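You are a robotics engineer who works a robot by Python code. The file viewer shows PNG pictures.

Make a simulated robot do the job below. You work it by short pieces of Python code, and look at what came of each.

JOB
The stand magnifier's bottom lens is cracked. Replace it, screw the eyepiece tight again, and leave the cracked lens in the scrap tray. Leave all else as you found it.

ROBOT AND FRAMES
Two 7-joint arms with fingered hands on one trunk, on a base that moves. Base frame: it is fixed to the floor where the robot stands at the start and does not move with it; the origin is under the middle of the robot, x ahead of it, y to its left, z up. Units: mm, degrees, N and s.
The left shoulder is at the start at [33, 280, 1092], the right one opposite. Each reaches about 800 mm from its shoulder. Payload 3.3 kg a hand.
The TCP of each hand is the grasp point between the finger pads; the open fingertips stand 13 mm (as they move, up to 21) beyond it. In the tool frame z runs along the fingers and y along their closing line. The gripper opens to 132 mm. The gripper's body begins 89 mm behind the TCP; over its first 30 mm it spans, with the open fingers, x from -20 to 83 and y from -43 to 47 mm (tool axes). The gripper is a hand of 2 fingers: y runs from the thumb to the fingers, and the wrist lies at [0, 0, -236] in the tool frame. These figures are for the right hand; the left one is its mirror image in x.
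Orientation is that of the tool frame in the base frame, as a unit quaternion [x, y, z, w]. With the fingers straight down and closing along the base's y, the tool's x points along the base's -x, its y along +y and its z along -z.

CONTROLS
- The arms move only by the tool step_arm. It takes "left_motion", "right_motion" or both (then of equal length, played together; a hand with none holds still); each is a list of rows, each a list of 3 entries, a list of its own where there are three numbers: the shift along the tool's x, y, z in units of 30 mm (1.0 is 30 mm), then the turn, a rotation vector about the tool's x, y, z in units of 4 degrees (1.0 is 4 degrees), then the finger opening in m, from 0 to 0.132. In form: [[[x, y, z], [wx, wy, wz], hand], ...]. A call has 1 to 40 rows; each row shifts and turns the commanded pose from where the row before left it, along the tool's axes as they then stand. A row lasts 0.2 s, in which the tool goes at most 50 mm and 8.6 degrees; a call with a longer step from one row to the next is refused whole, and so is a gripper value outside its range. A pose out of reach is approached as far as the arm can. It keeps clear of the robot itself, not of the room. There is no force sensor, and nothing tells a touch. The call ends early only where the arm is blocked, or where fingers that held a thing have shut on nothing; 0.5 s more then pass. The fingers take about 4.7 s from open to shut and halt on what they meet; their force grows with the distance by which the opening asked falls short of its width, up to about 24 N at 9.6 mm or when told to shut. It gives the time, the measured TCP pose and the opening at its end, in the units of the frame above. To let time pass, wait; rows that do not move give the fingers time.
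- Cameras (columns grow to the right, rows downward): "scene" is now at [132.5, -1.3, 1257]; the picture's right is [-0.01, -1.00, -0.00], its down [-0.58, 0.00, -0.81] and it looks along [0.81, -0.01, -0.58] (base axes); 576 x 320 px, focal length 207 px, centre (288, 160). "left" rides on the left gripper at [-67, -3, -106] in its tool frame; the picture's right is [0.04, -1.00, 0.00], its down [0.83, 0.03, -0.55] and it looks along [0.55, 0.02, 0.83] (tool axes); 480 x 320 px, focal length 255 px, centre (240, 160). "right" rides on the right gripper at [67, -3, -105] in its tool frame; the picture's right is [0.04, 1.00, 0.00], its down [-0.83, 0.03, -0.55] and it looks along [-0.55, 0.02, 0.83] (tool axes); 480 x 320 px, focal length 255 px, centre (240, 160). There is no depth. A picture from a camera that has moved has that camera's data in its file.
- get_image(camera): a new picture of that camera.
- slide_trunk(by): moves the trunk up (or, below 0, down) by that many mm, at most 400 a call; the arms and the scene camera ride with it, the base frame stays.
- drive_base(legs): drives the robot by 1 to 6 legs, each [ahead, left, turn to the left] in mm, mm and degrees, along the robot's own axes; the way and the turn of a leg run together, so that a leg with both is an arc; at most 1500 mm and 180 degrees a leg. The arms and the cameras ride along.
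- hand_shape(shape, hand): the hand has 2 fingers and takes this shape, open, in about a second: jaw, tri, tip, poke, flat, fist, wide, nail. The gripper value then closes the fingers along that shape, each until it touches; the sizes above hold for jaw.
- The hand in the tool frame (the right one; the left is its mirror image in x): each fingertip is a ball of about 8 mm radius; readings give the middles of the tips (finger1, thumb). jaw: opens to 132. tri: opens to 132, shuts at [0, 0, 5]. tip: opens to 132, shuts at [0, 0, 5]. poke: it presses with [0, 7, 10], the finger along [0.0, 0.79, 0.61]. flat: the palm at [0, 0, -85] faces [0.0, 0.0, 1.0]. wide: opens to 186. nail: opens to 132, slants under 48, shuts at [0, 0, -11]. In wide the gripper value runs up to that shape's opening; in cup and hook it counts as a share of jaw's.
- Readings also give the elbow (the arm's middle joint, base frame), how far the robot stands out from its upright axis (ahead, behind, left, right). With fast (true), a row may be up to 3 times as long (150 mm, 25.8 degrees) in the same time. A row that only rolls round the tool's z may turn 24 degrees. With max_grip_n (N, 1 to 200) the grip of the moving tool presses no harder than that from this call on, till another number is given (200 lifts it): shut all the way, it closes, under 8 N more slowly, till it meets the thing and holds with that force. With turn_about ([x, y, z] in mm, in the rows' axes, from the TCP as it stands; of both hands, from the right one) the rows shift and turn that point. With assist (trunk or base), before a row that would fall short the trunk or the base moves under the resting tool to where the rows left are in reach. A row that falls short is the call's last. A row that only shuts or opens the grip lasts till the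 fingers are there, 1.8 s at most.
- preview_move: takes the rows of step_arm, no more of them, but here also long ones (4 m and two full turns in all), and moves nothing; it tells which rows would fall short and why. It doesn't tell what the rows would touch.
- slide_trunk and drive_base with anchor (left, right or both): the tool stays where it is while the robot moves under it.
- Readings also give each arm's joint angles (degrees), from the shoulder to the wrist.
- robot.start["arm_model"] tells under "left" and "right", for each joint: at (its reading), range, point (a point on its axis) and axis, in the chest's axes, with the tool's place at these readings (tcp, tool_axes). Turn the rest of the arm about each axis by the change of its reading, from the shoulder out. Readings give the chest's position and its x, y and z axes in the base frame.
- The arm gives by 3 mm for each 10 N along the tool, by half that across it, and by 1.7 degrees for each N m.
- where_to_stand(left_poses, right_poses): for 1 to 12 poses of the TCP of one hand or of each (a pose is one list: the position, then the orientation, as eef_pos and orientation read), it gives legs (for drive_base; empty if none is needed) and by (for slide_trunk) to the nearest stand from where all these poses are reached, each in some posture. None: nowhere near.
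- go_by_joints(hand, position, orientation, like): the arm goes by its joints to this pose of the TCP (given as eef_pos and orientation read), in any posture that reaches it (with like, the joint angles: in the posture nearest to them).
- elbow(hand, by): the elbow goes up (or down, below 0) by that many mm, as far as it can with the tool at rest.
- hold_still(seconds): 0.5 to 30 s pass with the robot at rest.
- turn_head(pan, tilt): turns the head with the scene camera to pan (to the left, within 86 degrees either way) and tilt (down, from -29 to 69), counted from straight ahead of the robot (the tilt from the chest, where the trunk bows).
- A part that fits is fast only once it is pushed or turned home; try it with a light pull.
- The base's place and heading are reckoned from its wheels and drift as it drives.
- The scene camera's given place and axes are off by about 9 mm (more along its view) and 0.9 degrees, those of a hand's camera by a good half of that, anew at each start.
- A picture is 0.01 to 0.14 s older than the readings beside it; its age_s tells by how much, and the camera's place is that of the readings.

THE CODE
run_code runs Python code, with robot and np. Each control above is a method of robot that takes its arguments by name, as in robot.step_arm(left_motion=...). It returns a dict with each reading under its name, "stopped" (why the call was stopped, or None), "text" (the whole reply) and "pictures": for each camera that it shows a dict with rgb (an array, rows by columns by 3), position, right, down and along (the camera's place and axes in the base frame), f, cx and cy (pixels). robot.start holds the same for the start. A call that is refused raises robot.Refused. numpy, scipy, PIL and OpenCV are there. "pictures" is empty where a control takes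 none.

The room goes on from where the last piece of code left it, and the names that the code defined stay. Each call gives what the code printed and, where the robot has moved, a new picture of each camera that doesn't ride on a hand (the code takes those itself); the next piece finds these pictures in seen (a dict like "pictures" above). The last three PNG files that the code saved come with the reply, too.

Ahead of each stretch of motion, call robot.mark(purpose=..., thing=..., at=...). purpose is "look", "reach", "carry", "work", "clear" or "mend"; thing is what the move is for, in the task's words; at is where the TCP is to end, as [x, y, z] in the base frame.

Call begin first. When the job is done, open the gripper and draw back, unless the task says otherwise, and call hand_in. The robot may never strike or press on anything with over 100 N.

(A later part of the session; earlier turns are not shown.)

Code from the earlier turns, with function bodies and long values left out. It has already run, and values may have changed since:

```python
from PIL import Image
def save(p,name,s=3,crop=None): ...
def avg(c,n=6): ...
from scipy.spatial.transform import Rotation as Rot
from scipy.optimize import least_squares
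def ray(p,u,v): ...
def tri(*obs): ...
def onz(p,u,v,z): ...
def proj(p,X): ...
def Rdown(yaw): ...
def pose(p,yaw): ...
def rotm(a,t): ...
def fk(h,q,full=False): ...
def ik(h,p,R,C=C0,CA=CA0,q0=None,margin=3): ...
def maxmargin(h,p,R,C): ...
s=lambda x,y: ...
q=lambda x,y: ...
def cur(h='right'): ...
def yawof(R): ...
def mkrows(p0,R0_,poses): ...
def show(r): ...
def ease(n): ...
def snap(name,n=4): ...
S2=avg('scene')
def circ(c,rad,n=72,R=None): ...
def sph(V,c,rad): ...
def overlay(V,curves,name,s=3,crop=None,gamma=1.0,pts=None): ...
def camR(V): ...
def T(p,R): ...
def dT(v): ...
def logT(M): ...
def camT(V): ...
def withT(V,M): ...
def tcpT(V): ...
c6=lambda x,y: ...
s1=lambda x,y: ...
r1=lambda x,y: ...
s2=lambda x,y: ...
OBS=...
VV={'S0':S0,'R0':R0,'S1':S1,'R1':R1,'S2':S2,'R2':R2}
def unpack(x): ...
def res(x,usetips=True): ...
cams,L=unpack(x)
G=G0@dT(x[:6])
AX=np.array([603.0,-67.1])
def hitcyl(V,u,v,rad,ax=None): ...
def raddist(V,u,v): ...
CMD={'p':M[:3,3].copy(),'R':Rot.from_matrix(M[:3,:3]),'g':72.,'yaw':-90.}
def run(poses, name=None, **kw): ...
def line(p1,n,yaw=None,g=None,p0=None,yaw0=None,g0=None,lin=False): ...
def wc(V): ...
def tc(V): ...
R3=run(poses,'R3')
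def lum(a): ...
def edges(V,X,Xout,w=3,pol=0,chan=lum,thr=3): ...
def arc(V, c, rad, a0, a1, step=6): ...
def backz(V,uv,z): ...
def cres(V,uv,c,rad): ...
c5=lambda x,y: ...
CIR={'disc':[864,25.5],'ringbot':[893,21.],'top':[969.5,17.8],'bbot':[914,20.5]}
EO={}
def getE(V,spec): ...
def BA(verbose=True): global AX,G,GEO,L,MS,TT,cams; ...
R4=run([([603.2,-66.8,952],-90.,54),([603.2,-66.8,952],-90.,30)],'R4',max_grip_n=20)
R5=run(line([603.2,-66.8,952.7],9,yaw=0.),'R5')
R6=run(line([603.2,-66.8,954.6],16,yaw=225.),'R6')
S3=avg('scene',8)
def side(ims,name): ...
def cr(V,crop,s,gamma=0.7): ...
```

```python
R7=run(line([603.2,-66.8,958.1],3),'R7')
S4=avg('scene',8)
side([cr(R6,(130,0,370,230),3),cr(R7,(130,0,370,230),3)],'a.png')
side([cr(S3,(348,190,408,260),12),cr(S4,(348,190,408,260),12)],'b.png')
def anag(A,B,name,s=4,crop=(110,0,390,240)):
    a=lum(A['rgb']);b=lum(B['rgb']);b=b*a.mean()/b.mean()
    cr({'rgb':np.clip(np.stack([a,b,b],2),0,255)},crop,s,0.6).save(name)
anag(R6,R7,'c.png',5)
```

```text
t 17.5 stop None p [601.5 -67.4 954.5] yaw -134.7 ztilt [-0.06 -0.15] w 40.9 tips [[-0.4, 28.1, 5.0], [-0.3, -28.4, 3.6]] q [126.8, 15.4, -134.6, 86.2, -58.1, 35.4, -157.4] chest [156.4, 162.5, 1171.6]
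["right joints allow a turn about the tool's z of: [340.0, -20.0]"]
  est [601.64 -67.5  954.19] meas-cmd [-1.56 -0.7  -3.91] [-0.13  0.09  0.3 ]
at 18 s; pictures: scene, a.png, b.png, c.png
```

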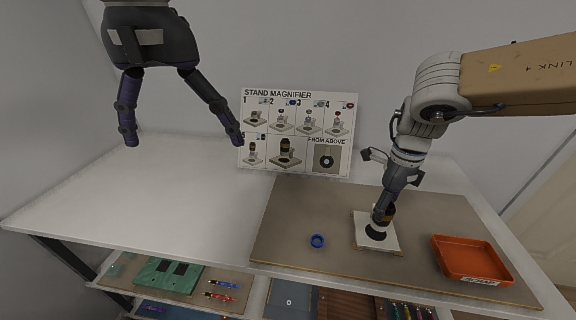

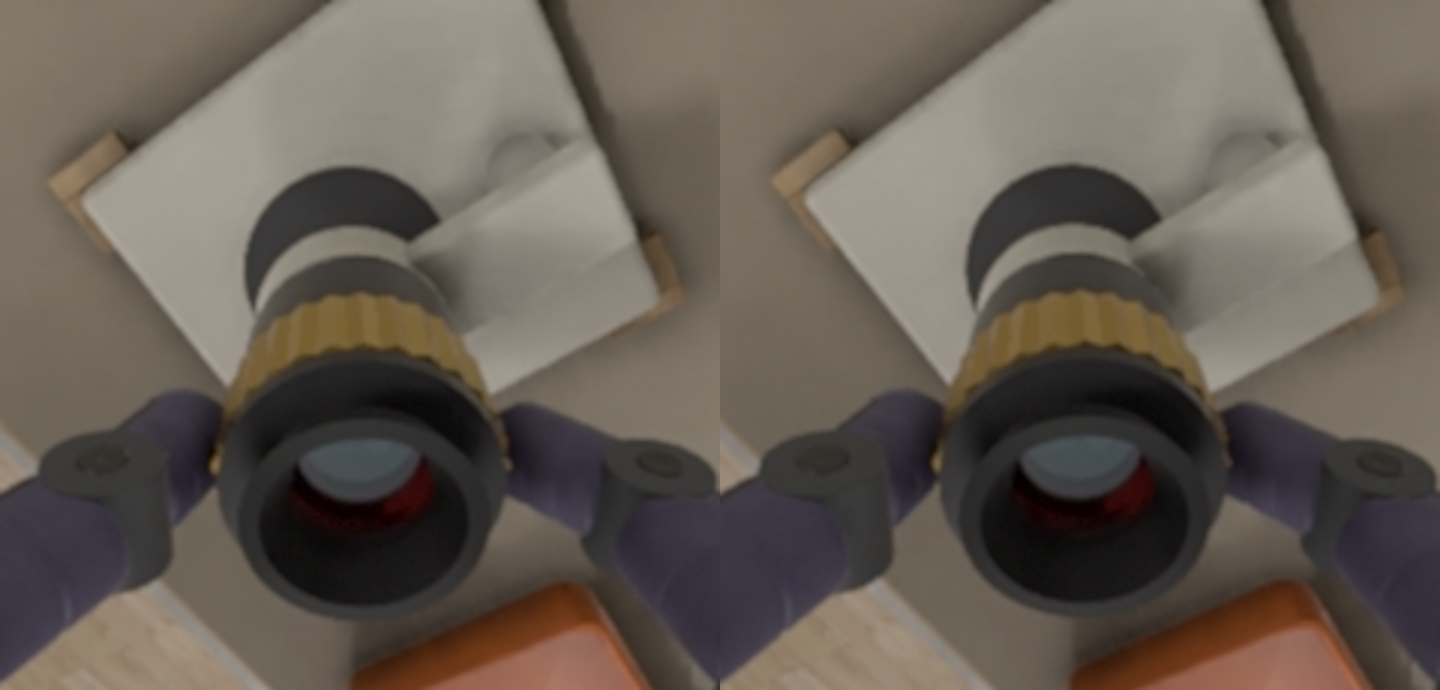

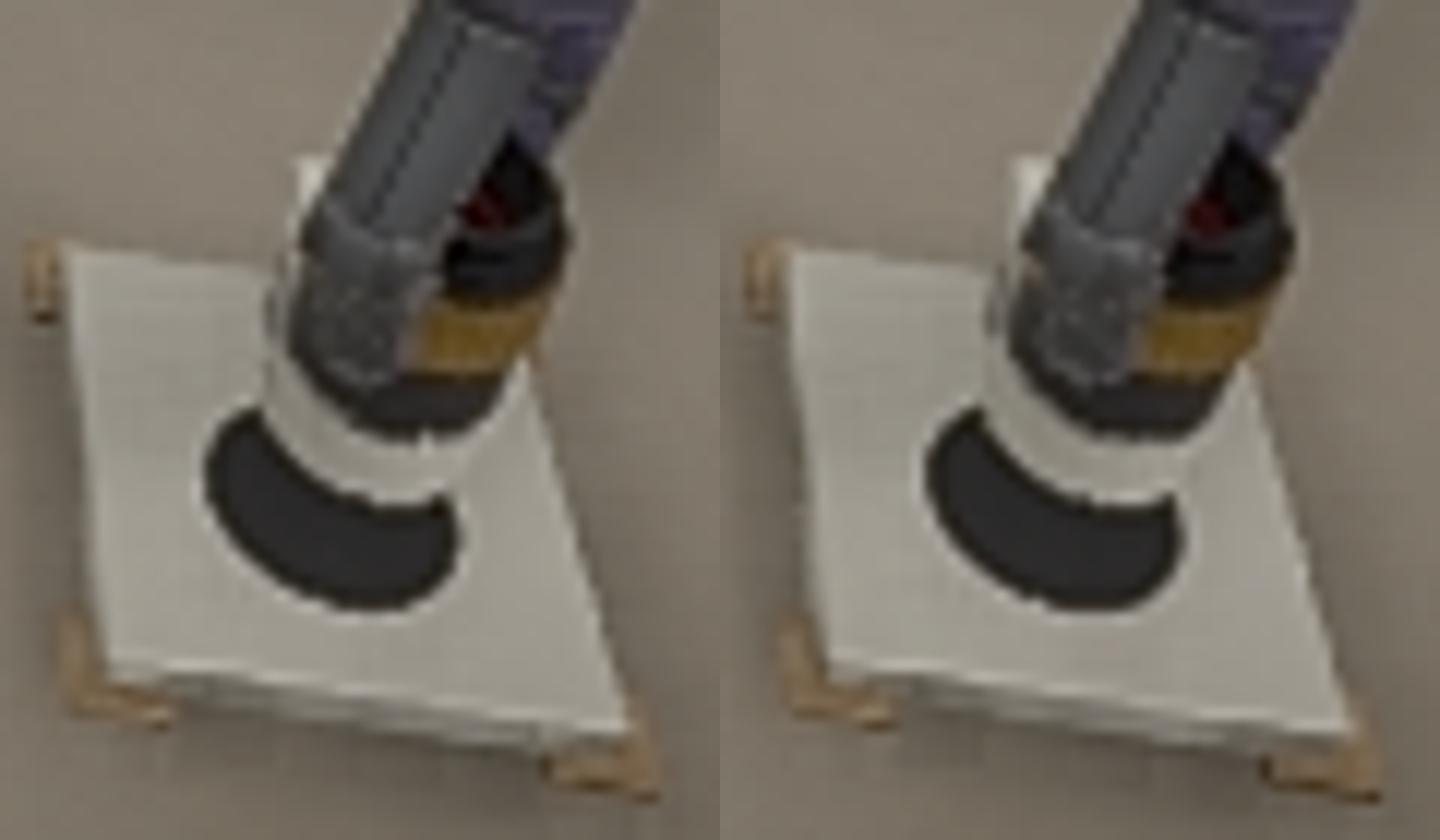

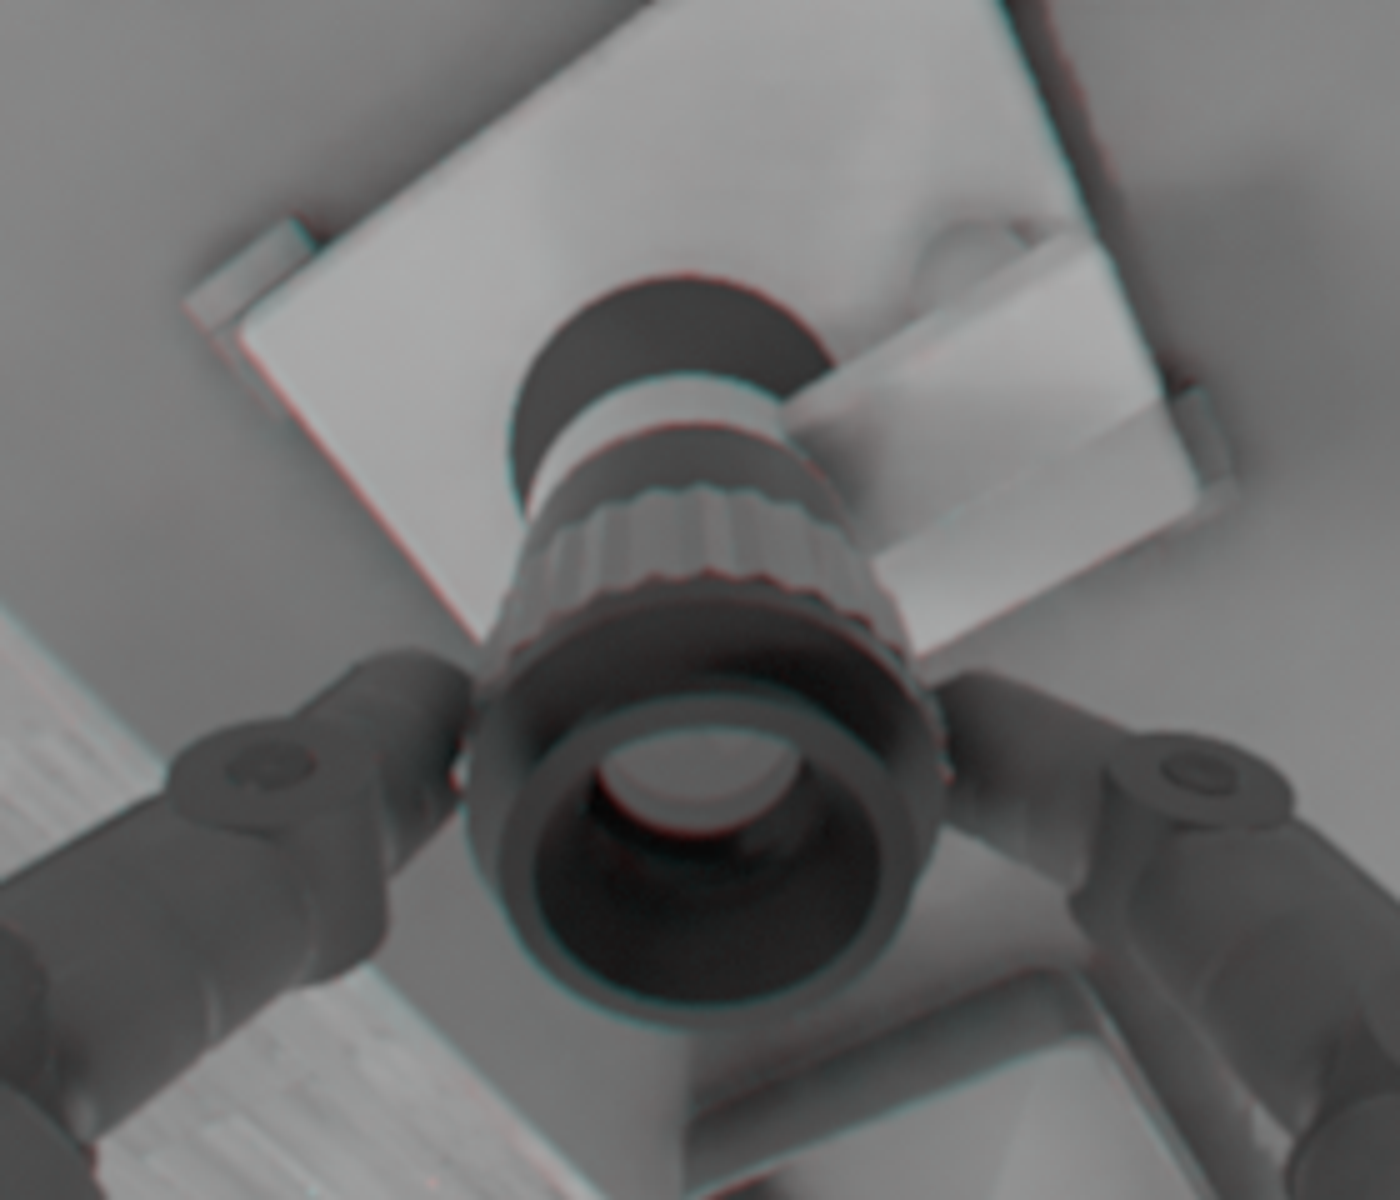

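```python
robot.mark(purpose='work',thing='eyepiece (unscrew)',at=[603.2,-66.8,954])
c=[603.2,-67.0,953.8]
poses=[(c,225.,30),(c,225.,57)]+line(c,18,yaw=-90.,p0=c,yaw0=225.,g0=57)
R8=run(poses,'R8')
anag(R4,R8,'a.png',5)
for n,V in(('R5',R5),('R6',R6),('R8',R8)):
    VV[n]=V
sp={'disc':(-100,100,1),'ringbot':(-60,60,-1)}
EO['R5']=getE(wc(R5),sp);EO['R8']=getE(wc(R8),sp);EO['R6']=getE(wc(R6),{'disc':(-40,100,1),'ringbot':(-25,60,-1)})
OBS['R5']={'FR':c5(368,40),'FL':c5(1108,213)};OBS['R6']={'BL':c5(234,338),'BR':c5(1202,505)}
BA()
overlay(cams['R6'],[circ([*AX,z],rr) for z,rr in CIR.values()],'b.png',5,(110,0,390,240),0.6,np.vstack(list(EO['R6'].values())))
```

```text
t 22.5 stop None p [602.  -66.9 952.3] yaw -90.2 ztilt [-0.24  0.24] w 57.7 tips [[-0.4, 36.7, 5.4], [-0.3, -36.6, 4.1]] q [118.7, 19.4, -118.9, 81.0, -74.7, 27.9, 149.4] chest [153.4, 162.7, 1171.8]
["right joints allow a turn about the tool's z of: [20.0, -330.0]"]
  est [601.93 -67.18 953.03] meas-cmd [-1.27 -0.18 -0.77] [ 0.14  0.28 -0.15]
cost 517.9 694 mh [-4.62 -0.77  1.96 -0.54  0.07  0.03] [0.46 1.02 1.   0.13 0.15 0.23] G [  65.87   -7.6  -103.14]
[602.79 -66.23 865.32 970.19  -9.54  50.96  45.56  64.21 578.61  89.17 868.12 850.91] [0.38 0.39 1.74 1.55 0.29 0.28 0.36 0.41 1.46 1.1  2.72 2.18]
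{'disc': [867.31, 26.11], 'ringbot': [895.96, 20.69], 'top': [970.28, 17.64], 'bbot': [915.81, 20.66]} arm [660.16 -66.43 912.31]
R3 tcp [602.73 -65.86 949.36] -cmd [-0.27  1.24 -1.64] tilt [-0.52 -0.29]
R5 tcp [602.77 -66.07 951.81] -cmd [-0.43  0.73 -0.89] tilt [0.01 0.22]
R6 tcp [602.87 -66.51 953.27] -cmd [-0.33  0.29 -1.33] tilt [-0.14 -0.07]
R8 tcp [602.76 -67.22 952.93] -cmd [-0.44 -0.22 -0.87] tilt [-0.25  0.13]
at 23 s; pictures: scene, a.png, b.png
```

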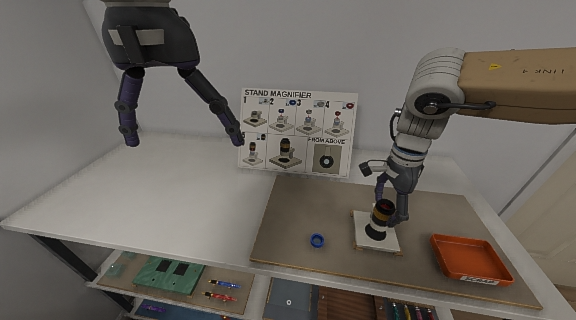

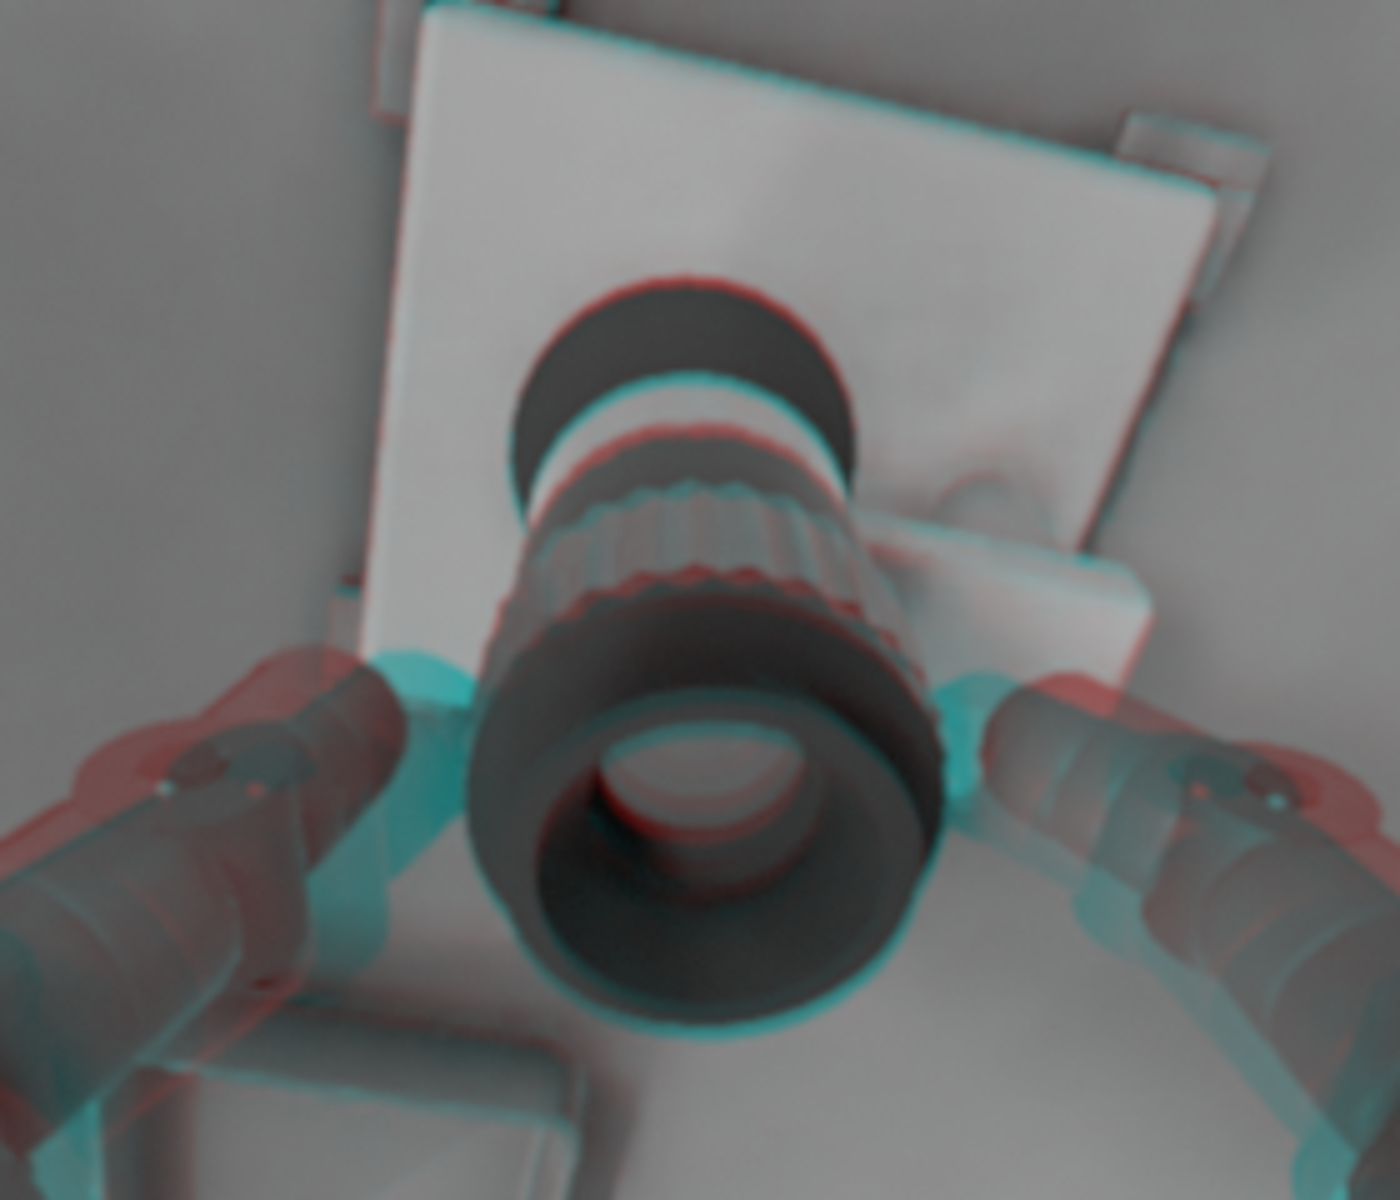

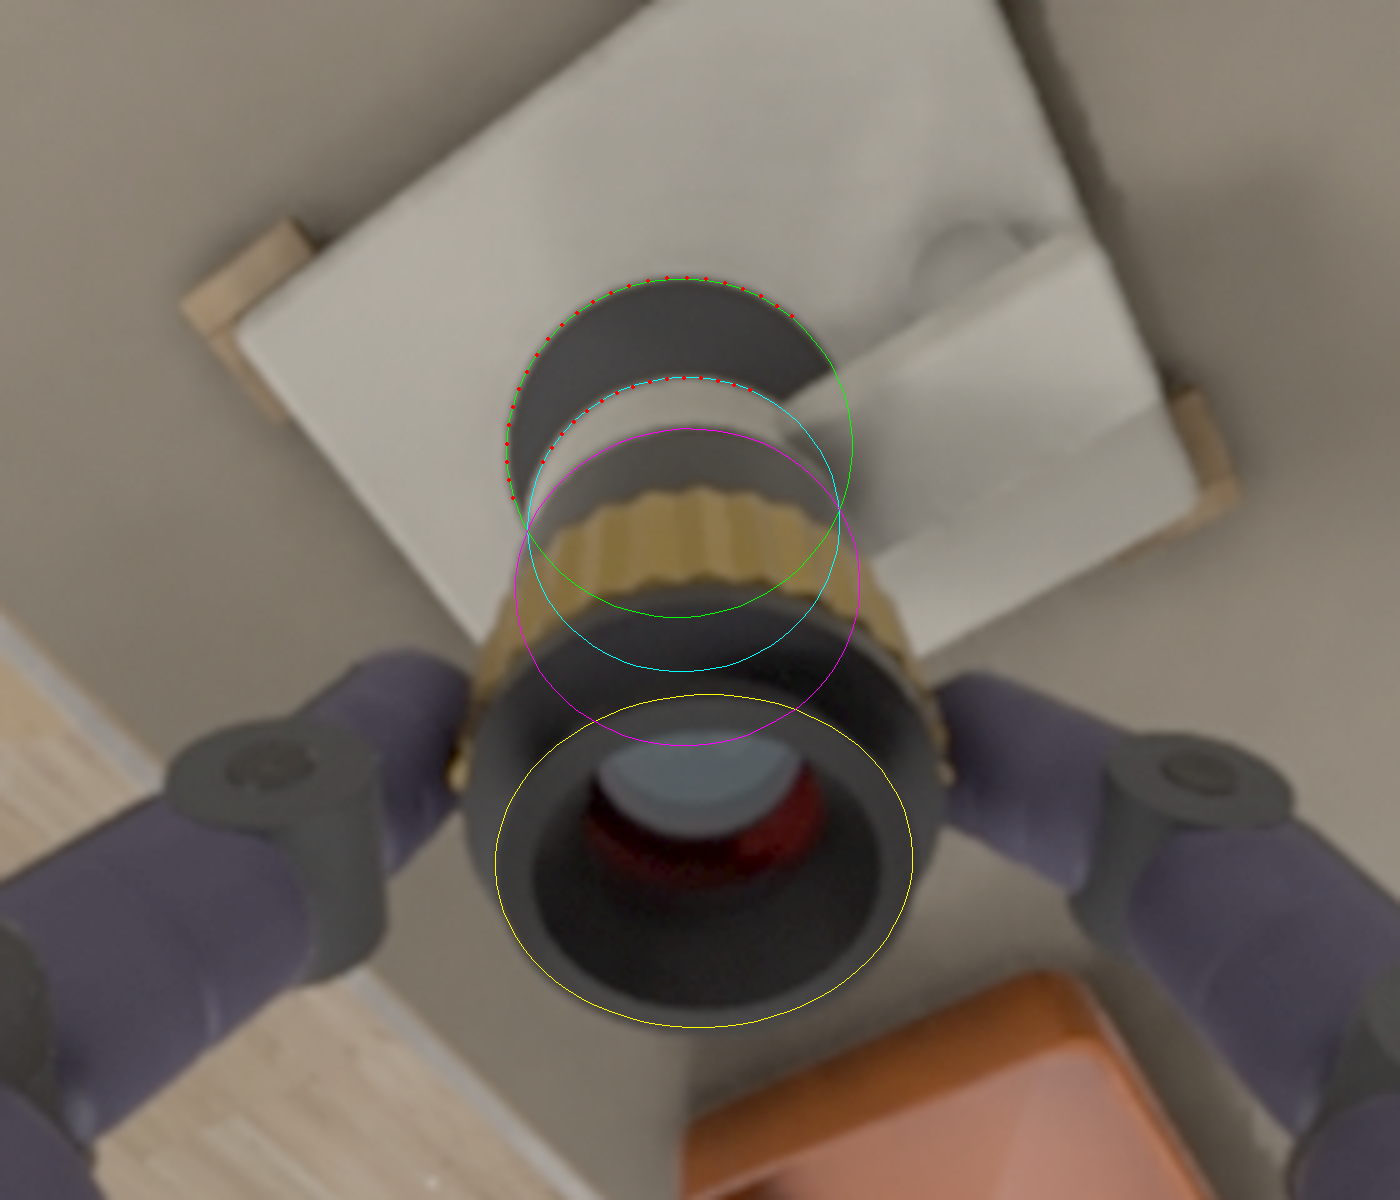

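```python
OBS['R6']={'FL':c5(234,338),'BR':c5(1202,505)}
BA()
def fitcam(V,spec=sp,out=False):
    W=wc(V);B=tcpT(V)
    for it in range(2):
        E=getE(W,spec)
        def f(e):
            W=withT(V,B@dT(e)@G);return np.concatenate([cres(W,u,[*AX,CIR[k][0]],CIR[k][1])/0.4 for k,u in E.items()]+[e/[.6,.6,.6,.1,.1,.1]])
        e=least_squares(f,np.zeros(6),loss='soft_l1').x;W=withT(V,B@dT(e)@G)
    W['T']=B@dT(e);return W
def rise(V,spec=sp):
    W=fitcam(V,spec);z=CIR['top'][0]
    for it in range(3):
        e=edges(W,*arc(W,[*AX,z],CIR['top'][1],135,225),pol=1,w=5)
        z=least_squares(lambda a:cres(W,e,[*AX,a[0]],CIR['top'][1]),[z],loss='soft_l1').x[0]
    return round(z-CIR['top'][0],2),W['T'][:3,3]
sp225={'disc':(-40,100,1),'ringbot':(-25,60,-1)}
for n,V,s_ in(('R3',R3,sp),('R4',R4,sp),('R5',R5,sp),('R6',R6,sp225),('R7',R7,sp225),('R8',R8,sp)): print(n,rise(V,s_))
```

```text
cost 43.1 694 mh [-4.64 -0.78  1.97 -0.56  0.07  0.03] [0.45 1.02 1.01 0.13 0.15 0.23] G [  65.88   -7.61 -103.13]
[602.81 -66.25 865.28 970.35  -9.58  50.91  45.45  64.52 578.74  89.15 868.21 851.1 ] [0.38 0.39 1.75 1.56 0.29 0.28 0.34 0.42 1.46 1.09 2.73 2.19]
{'disc': [867.52, 26.1], 'ringbot': [896.14, 20.69], 'top': [970.46, 17.62], 'bbot': [915.99, 20.65]} arm [660.19 -66.47 912.47]
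R3 tcp [602.76 -65.84 949.49] -cmd [-0.24  1.26 -1.51] tilt [-0.51 -0.28]
R5 tcp [602.79 -66.08 951.8 ] -cmd [-0.41  0.72 -0.9 ] tilt [0.01 0.21]
R6 tcp [602.83 -66.52 953.1 ] -cmd [-0.37  0.28 -1.5 ] tilt [-0.16 -0.07]
R8 tcp [602.79 -67.22 952.96] -cmd [-0.41 -0.22 -0.84] tilt [-0.25  0.13]
R3 (np.float64(-0.52), array([602.75, -65.81, 949.  ]))
R4 (np.float64(-0.65), array([602.56, -66.47, 950.93]))
R5 (np.float64(-0.03), array([602.83, -66.06, 951.5 ]))
R6 (np.float64(-2.62), array([602.76, -66.58, 952.6 ]))
R7 (np.float64(-2.4), array([602.27, -66.47, 953.45]))
R8 (np.float64(0.35), array([602.78, -67.22, 952.95]))
at 23 s; pictures: none, as the robot has not moved
```

```python
c=[603.2,-66.1,953.0]
poses=[(c,-90.,54),(c,-90.,30)]+line([603.2,-66.1,955.8],7,yaw=0.,p0=c,yaw0=-90.,g0=30)
R9=run(poses,'R9');print(rise(R9))
anag(R5,R9,'a.png',5)
```

```text
t 25.1 stop None p [602.4 -66.5 954. ] yaw -0.3 ztilt [0.   0.11] w 41.4 tips [[-0.1, 26.9, 5.2], [-0.5, -27.7, 3.6]] q [123.3, 17.4, -127.9, 84.0, -65.5, 32.3, 64.1] chest [153.7, 162.3, 1172.2]
["right joints allow a turn about the tool's z of: [110.0, -240.0]"]
  est [603.   -66.35 954.17] meas-cmd [-0.2  -0.25 -1.63] [ 0.15 -0.05 -0.22]
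(np.float64(0.84), array([603.04, -66.  , 953.07]))
at 25 s; pictures: scene, a.png
```

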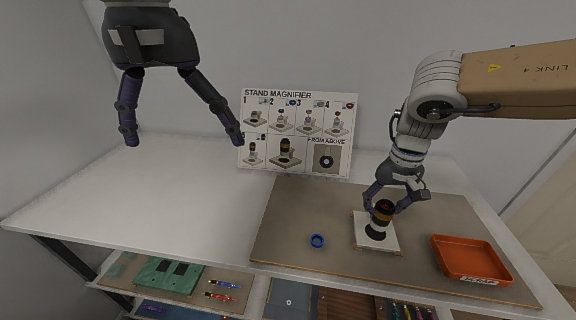

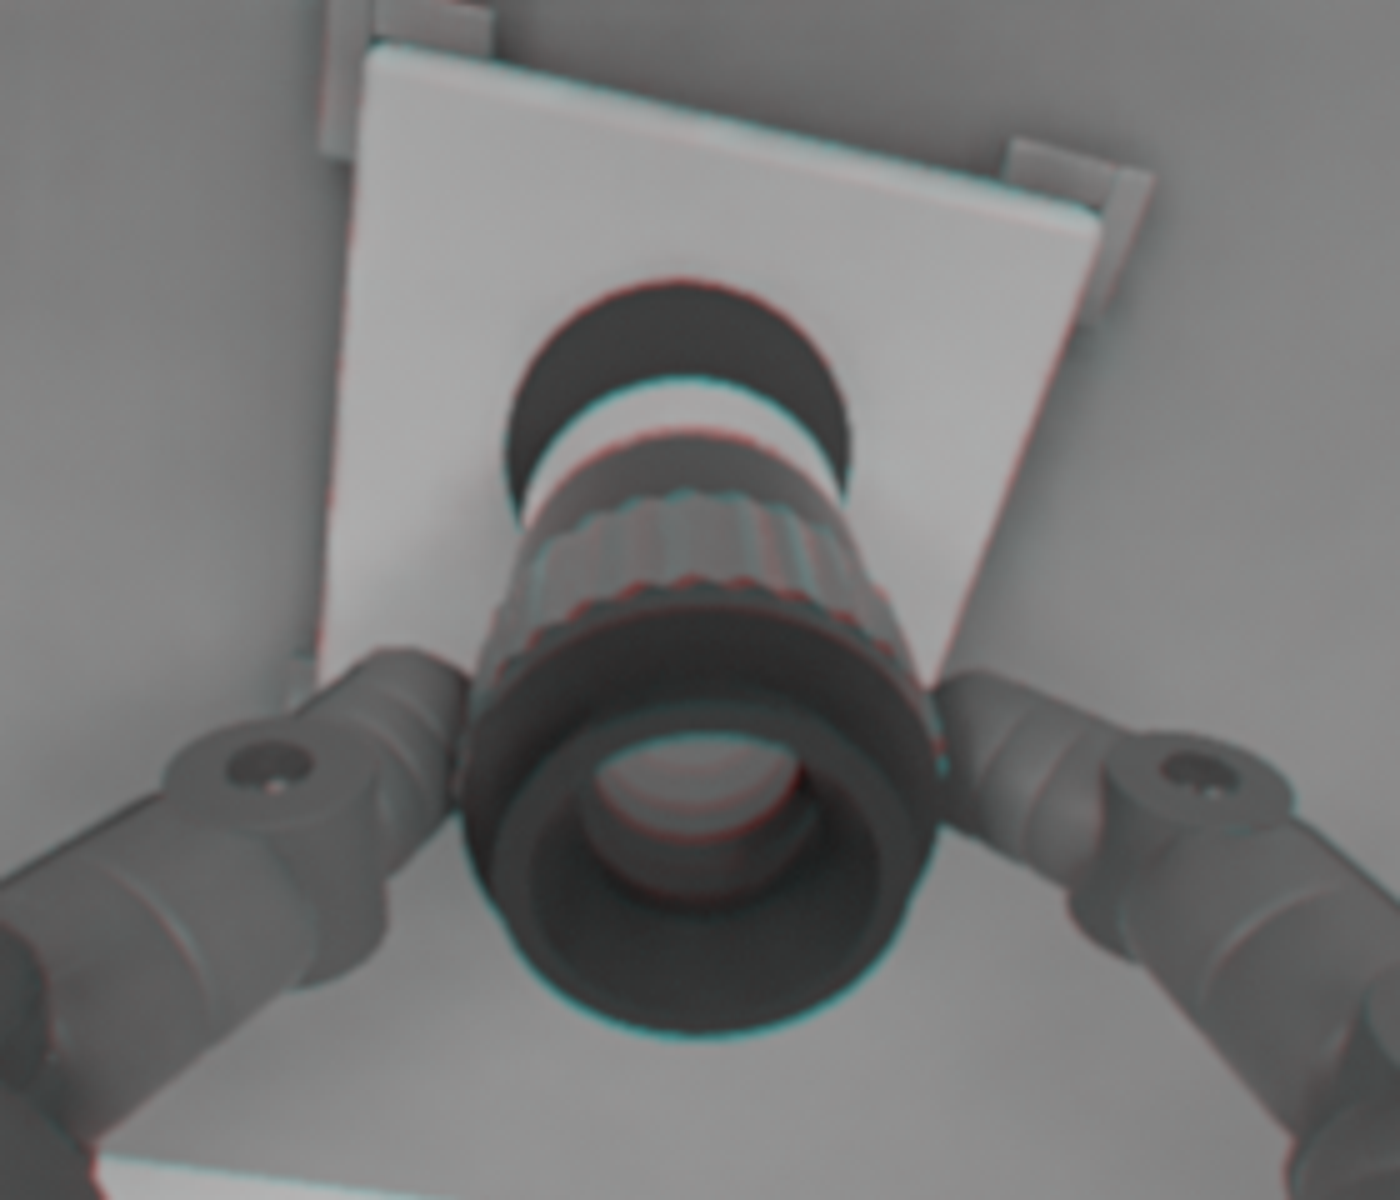

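```python
R10=run(line([603.2,-66.1,957.0],7,yaw=90.),'R10');print(rise(R10,{'disc':(-100,60,1),'ringbot':(-60,45,-1)}))
overlay(wc(R10),[circ([*AX,z],rr) for z,rr in CIR.values()],'a.png',5,(110,0,390,240),0.6)
```

```text
t 26.9 stop None p [600.8 -65.8 954.5] yaw 89.8 ztilt [-0.16  0.32] w 40.3 tips [[-0.1, 28.1, 5.1], [-0.5, -27.7, 3.6]] q [122.5, 17.9, -126.5, 83.6, -67.1, 31.7, -26.8] chest [154.4, 162.4, 1173.2]
["right joints allow a turn about the tool's z of: [200.0, -150.0]"]
  est [601.47 -66.7  954.59] meas-cmd [-1.73 -0.6  -2.41] [ 0.33  0.13 -0.13]
(np.float64(1.21), array([602.62, -66.23, 954.26]))
at 27 s; pictures: scene, a.png
```

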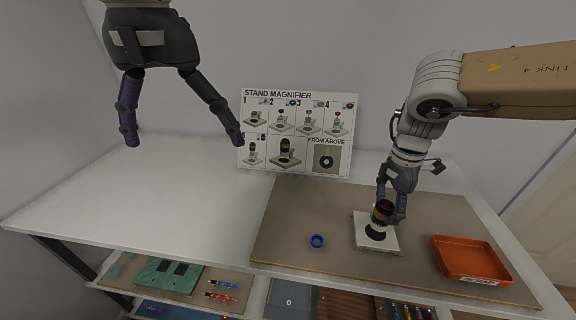

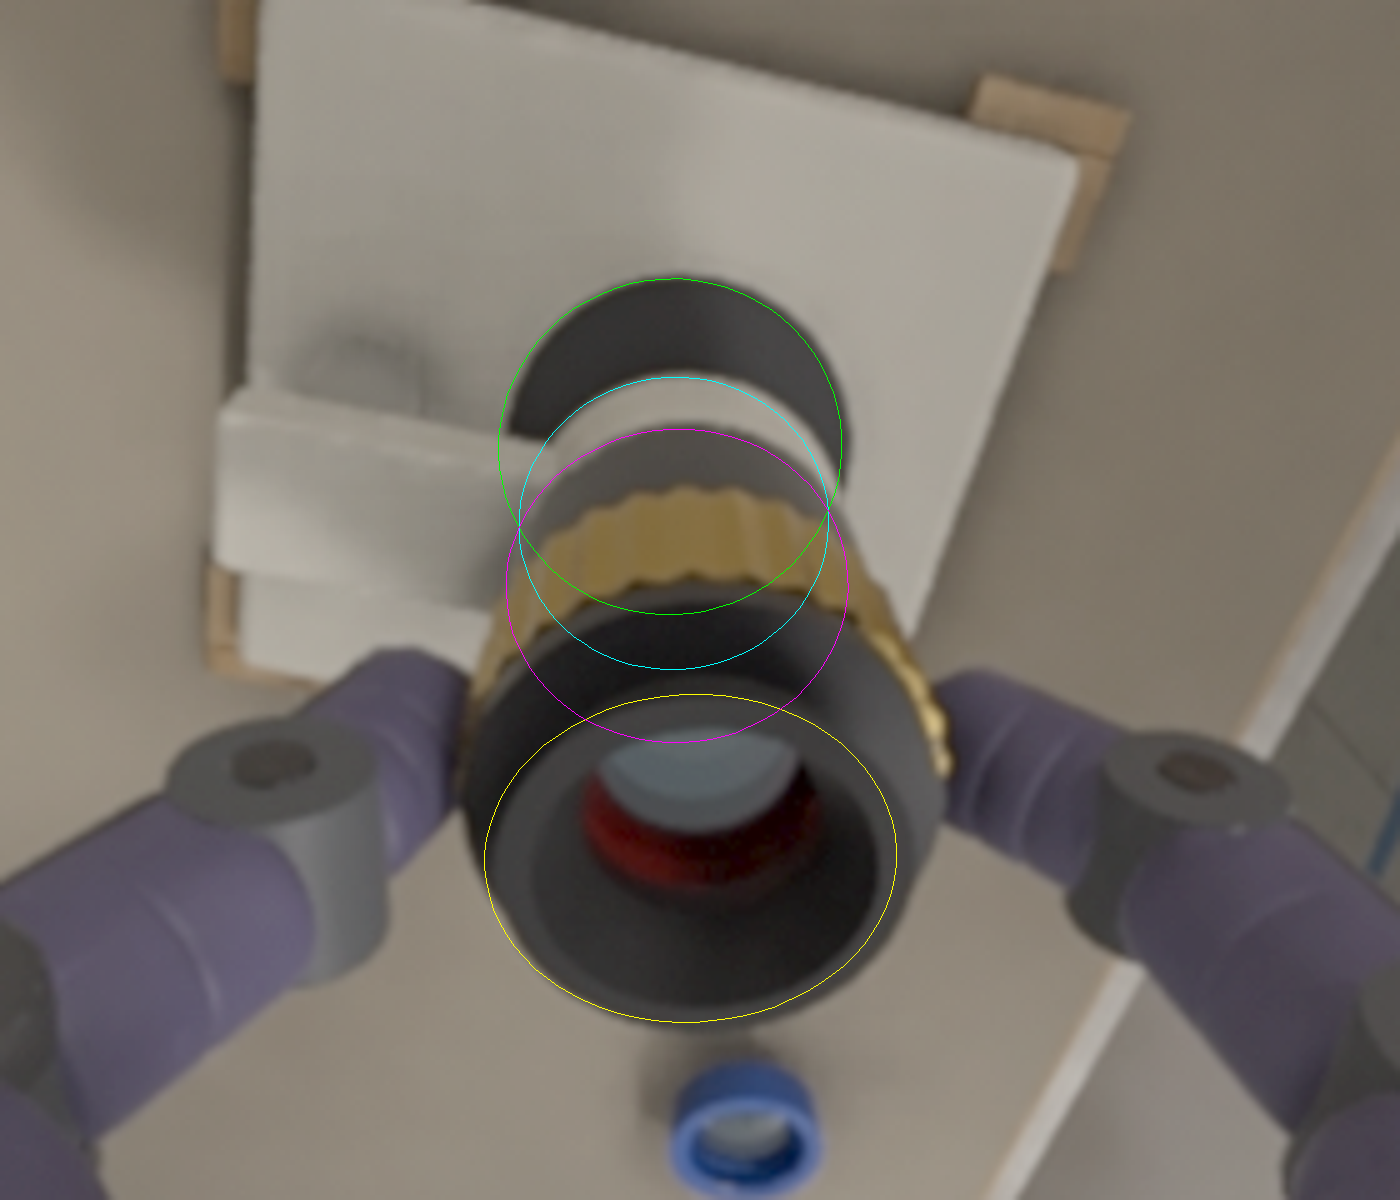

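```python
R11=run(line([603.2,-66.1,958.6],10,yaw=225.),'R11');print(rise(R11,sp225))
anag(R7,R11,'a.png',5);side([cr(R7,(130,0,370,230),3),cr(R11,(130,0,370,230),3)],'b.png')
```

```text
t 29.2 stop None p [602.1 -65.7 955.4] yaw -134.8 ztilt [-0.06 -0.15] w 39.8 tips [[-0.1, 28.1, 5.1], [-0.5, -27.7, 3.6]] q [126.3, 15.6, -133.5, 85.6, -59.6, 35.1, -158.0] chest [155.0, 162.6, 1172.4]
["right joints allow a turn about the tool's z of: [340.0, -20.0]"]
  est [602.74 -65.86 954.29] meas-cmd [-0.46  0.24 -4.31] [-0.13  0.08  0.14]
(np.float64(-1.91), array([602.46, -66.48, 954.15]))
at 29 s; pictures: scene, a.png, b.png
```

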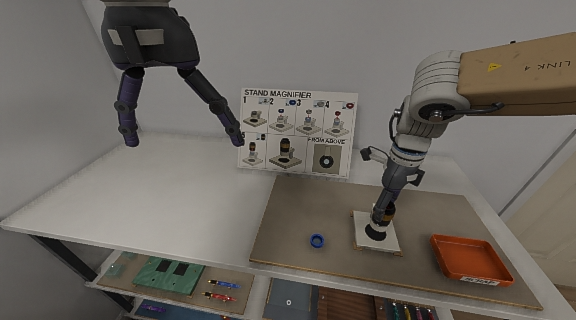

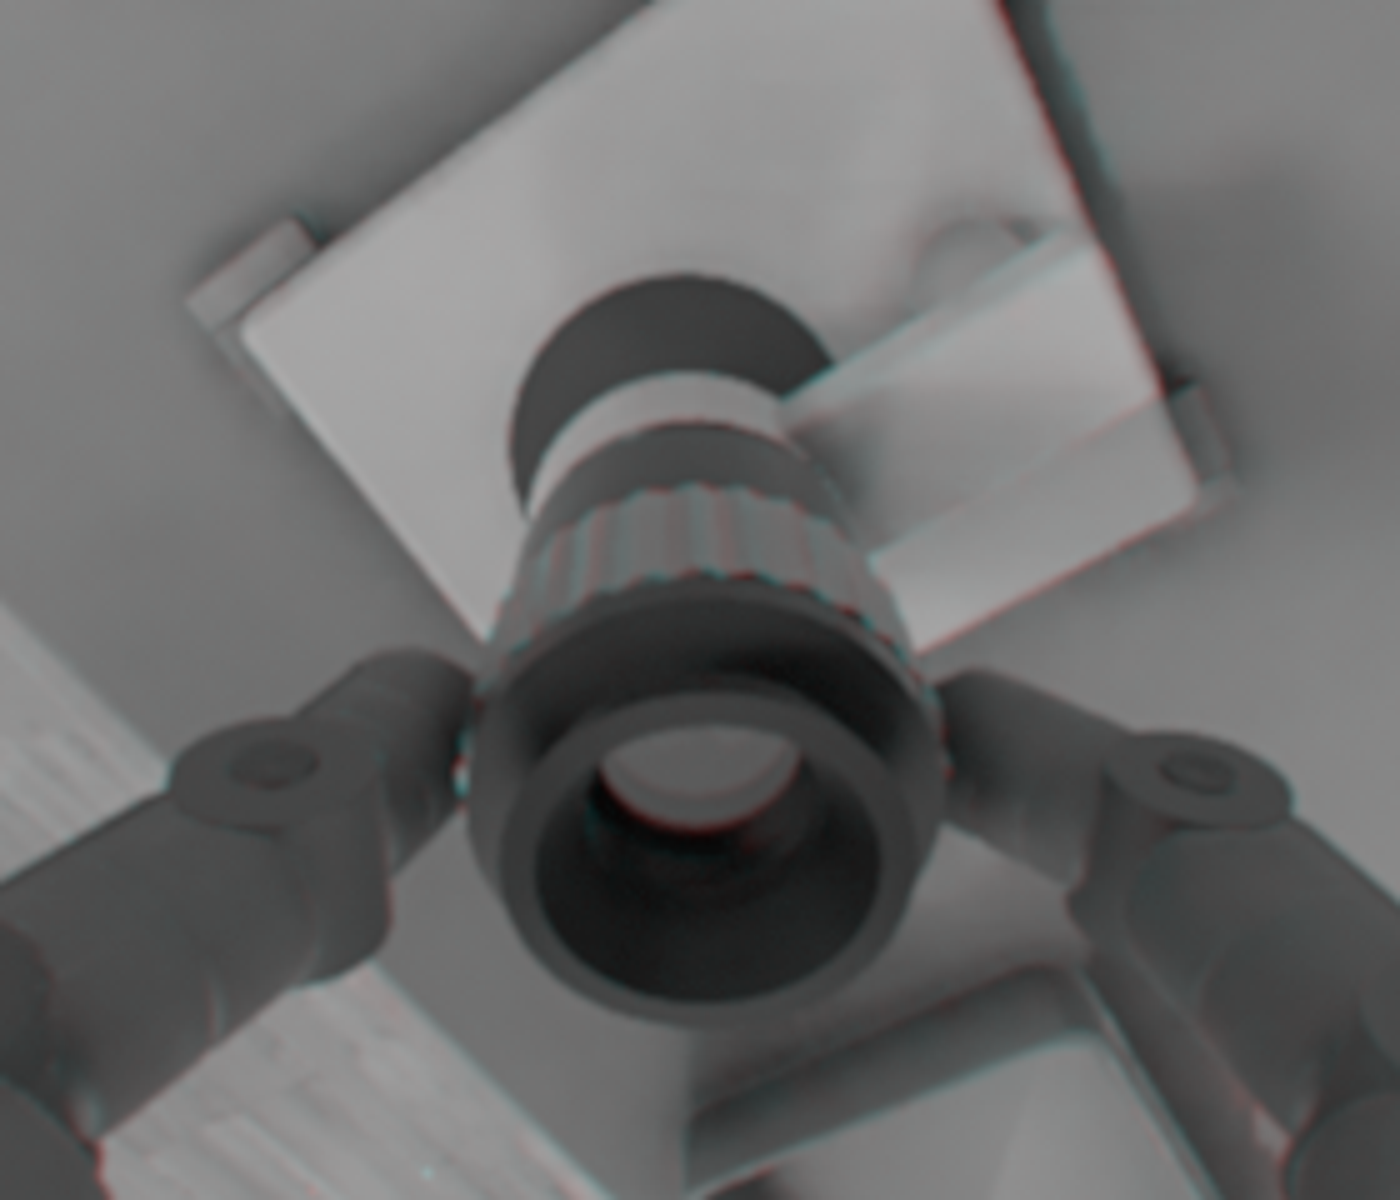

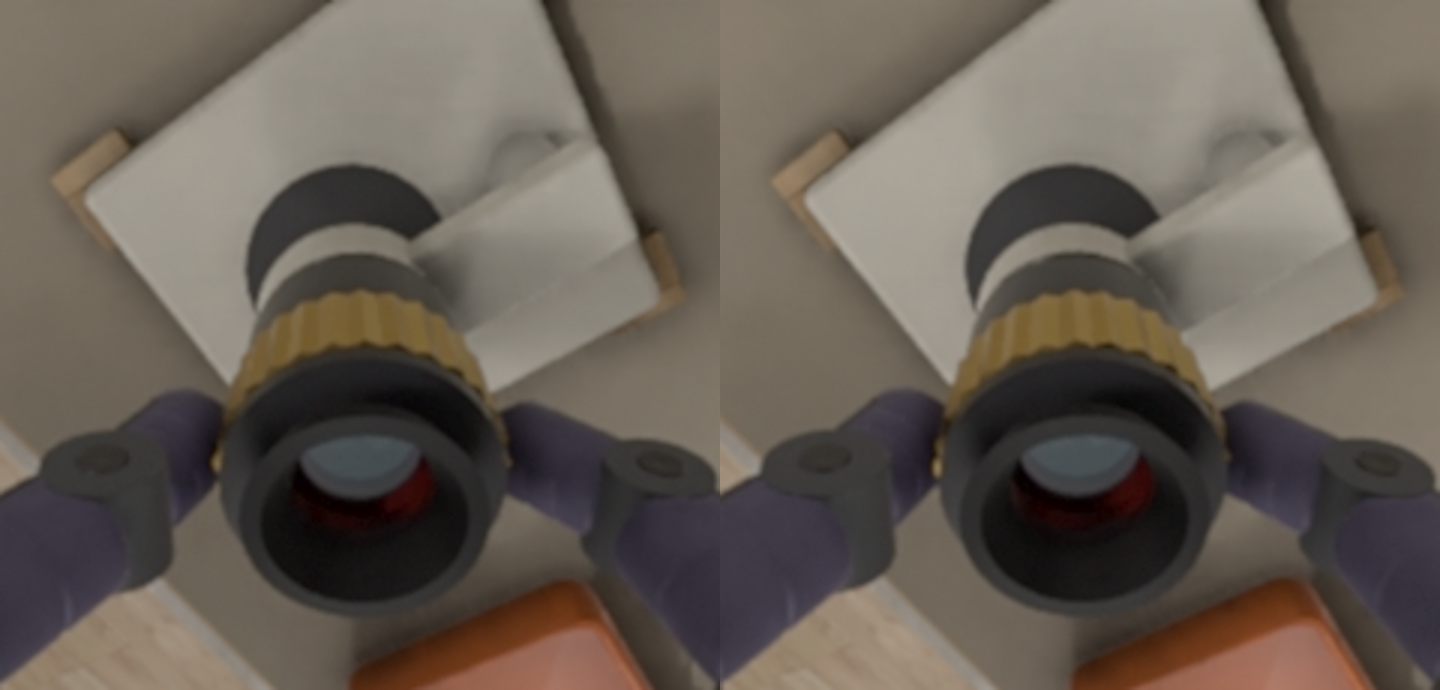

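```python
c=[603.2,-66.1,954.2]
poses=[(c,225.,30),(c,225.,57)]+line(c,18,yaw=-90.,p0=c,yaw0=225.,g0=57)
R12=run(poses,'R12');print(rise(R12))
poses=[(c,-90.,30)]+line([603.2,-66.1,957.8],7,yaw=5.,p0=c,yaw0=-90.,g0=30)
R13=run(poses,'R13');print(rise(R13))
side([cr(R12,(130,0,370,230),3),cr(R13,(130,0,370,230),3)],'b.png')
```

```text
t 34.1 stop None p [601.9 -66.7 953.6] yaw -90.2 ztilt [-0.16  0.  ] w 57.7 tips [[-0.2, 37.1, 4.6], [0.5, -36.8, 4.5]] q [117.8, 19.7, -116.9, 80.7, -76.6, 26.8, 148.8] chest [153.5, 162.2, 1171.2]
["right joints allow a turn about the tool's z of: [20.0, -330.0]"]
  est [601.76 -66.34 953.49] meas-cmd [-1.44 -0.24 -0.71] [ 0.    0.18 -0.09]
(np.float64(1.14), array([602.11, -66.46, 953.3 ]))
t 36.7 stop None p [600.6 -66.4 955.3] yaw 4.8 ztilt [ 0.   -0.11] w 40.0 tips [[-0.8, 27.5, 5.5], [0.2, -28.0, 5.4]] q [123.5, 17.3, -127.9, 84.3, -65.7, 32.2, 59.4] chest [154.7, 161.7, 1172.6]
["right joints allow a turn about the tool's z of: [120.0, -240.0]"]
  est [601.02 -66.3  955.24] meas-cmd [-2.18 -0.2  -2.56] [-0.15 -0.09 -0.16]
(np.float64(1.91), array([602.59, -66.31, 955.02]))
at 37 s; pictures: scene, b.png
```

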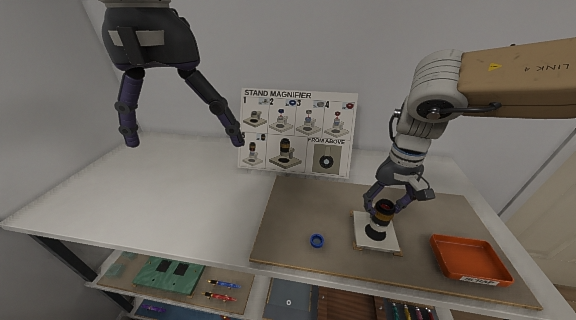

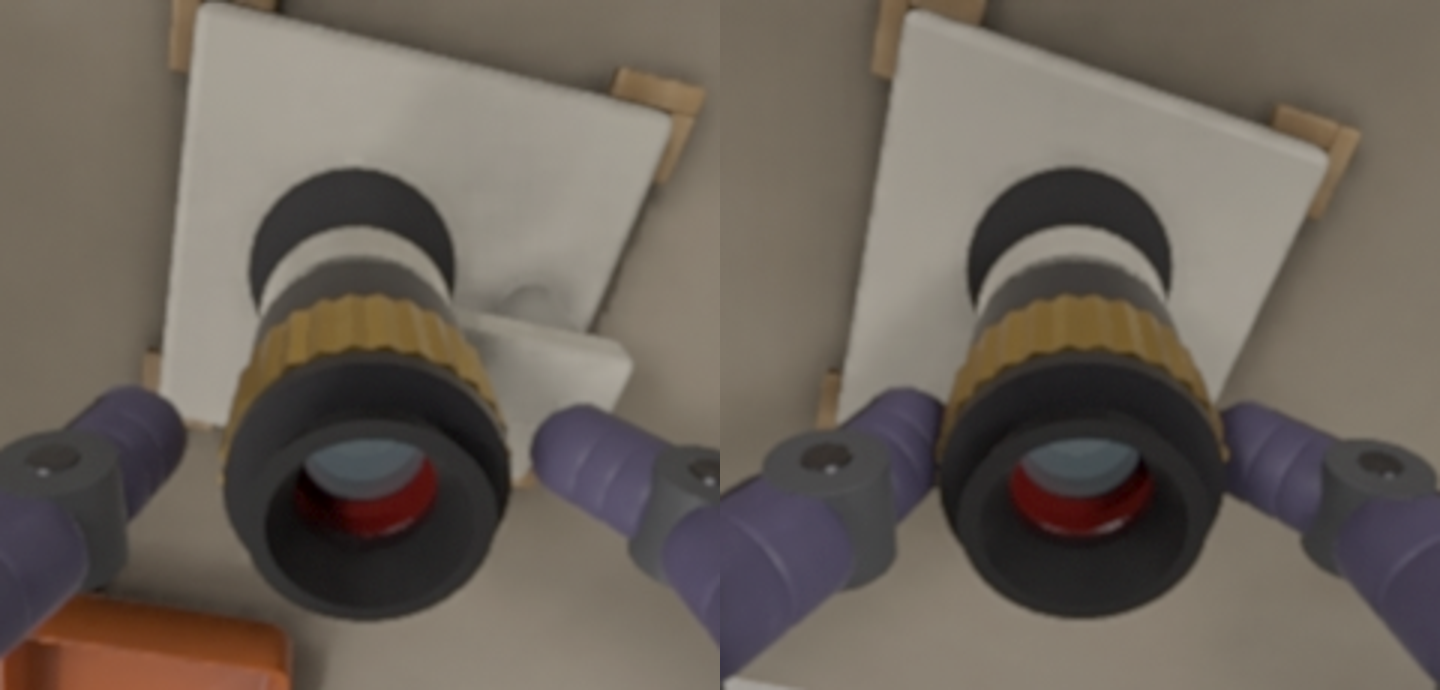

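```python
sp90={'disc':(-100,60,1),'ringbot':(-60,45,-1)}
R14=run(line([603.4,-66.1,958.8],7,yaw=95.),'R14');print(rise(R14,sp90))
side([cr(R10,(130,0,370,230),3),cr(R14,(130,0,370,230),3)],'b.png')
```

```text
t 38.7 stop None p [602.7 -66.6 955.6] yaw 94.8 ztilt [0.16 0.17] w 39.5 tips [[-0.8, 27.5, 5.5], [0.2, -28.0, 5.4]] q [123.2, 17.5, -127.2, 83.7, -66.4, 32.2, -31.3] chest [154.3, 161.2, 1171.8]
["right joints allow a turn about the tool's z of: [210.0, -150.0]"]
  est [602.16 -67.24 955.87] meas-cmd [-1.24 -1.14 -2.93] [ 0.2  -0.16 -0.15]
(np.float64(2.21), array([603.09, -66.27, 955.64]))
at 39 s; pictures: scene, b.png
```

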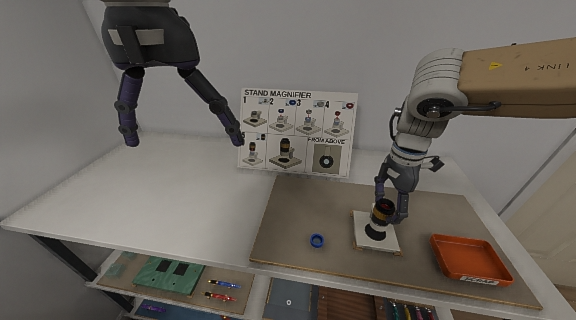

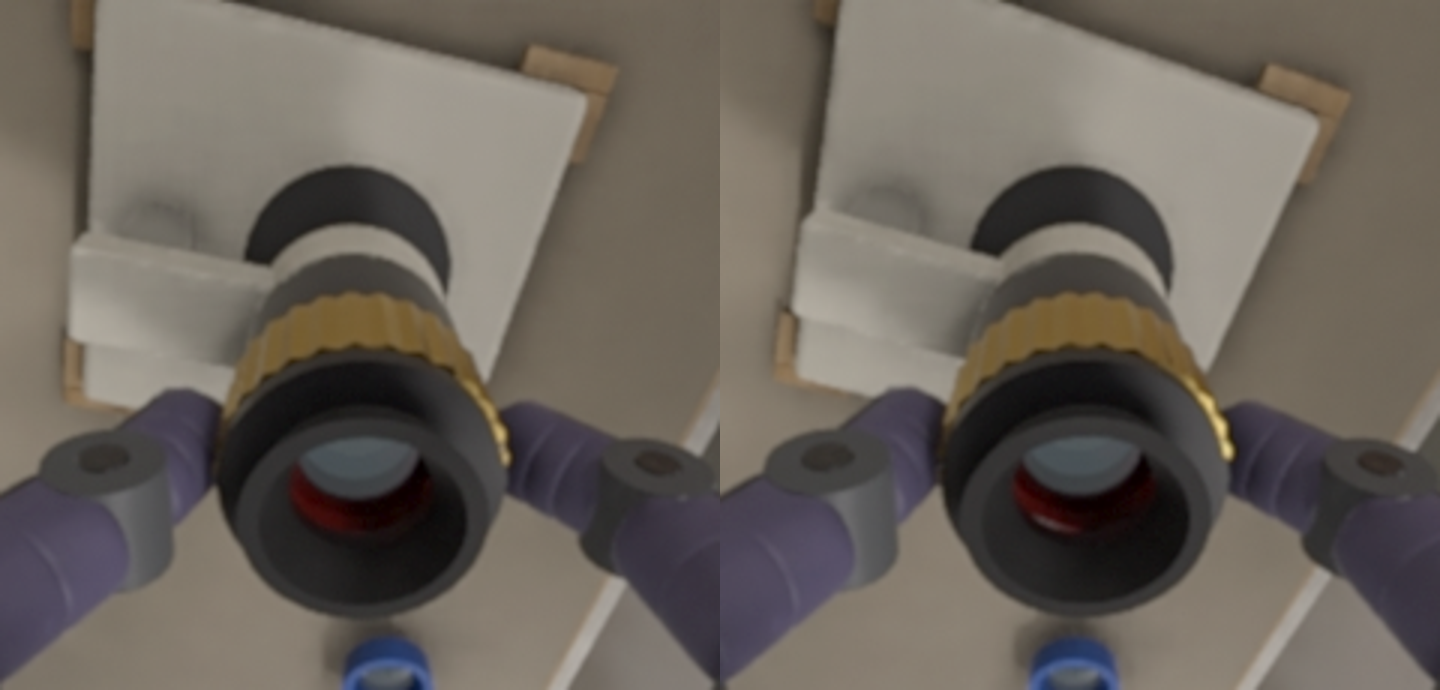

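```python
R15=run(line([603.4,-66.1,959.6],9,yaw=225.),'R15');print(rise(R15,sp225))
side([cr(R11,(130,0,370,230),3),cr(R15,(130,0,370,230),3)],'b.png')
S5=avg('scene',8);side([cr(S3,(348,190,408,260),12),cr(S5,(348,190,408,260),12)],'a.png')
```

```text
t 40.9 stop None p [603.2 -66.3 956.1] yaw -135.1 ztilt [-0.04  0.11] w 39.0 tips [[-0.8, 27.5, 5.5], [0.2, -28.0, 5.4]] q [126.4, 15.7, -133.6, 85.2, -59.5, 35.5, -158.3] chest [154.2, 163.2, 1170.0]
["right joints allow a turn about the tool's z of: [340.0, -20.0]"]
  est [603.15 -65.76 956.01] meas-cmd [-0.25  0.34 -3.59] [ 0.1   0.09 -0.01]
(np.float64(-0.67), array([602.75, -66.06, 955.79]))
at 41 s; pictures: scene, b.png, a.png
```

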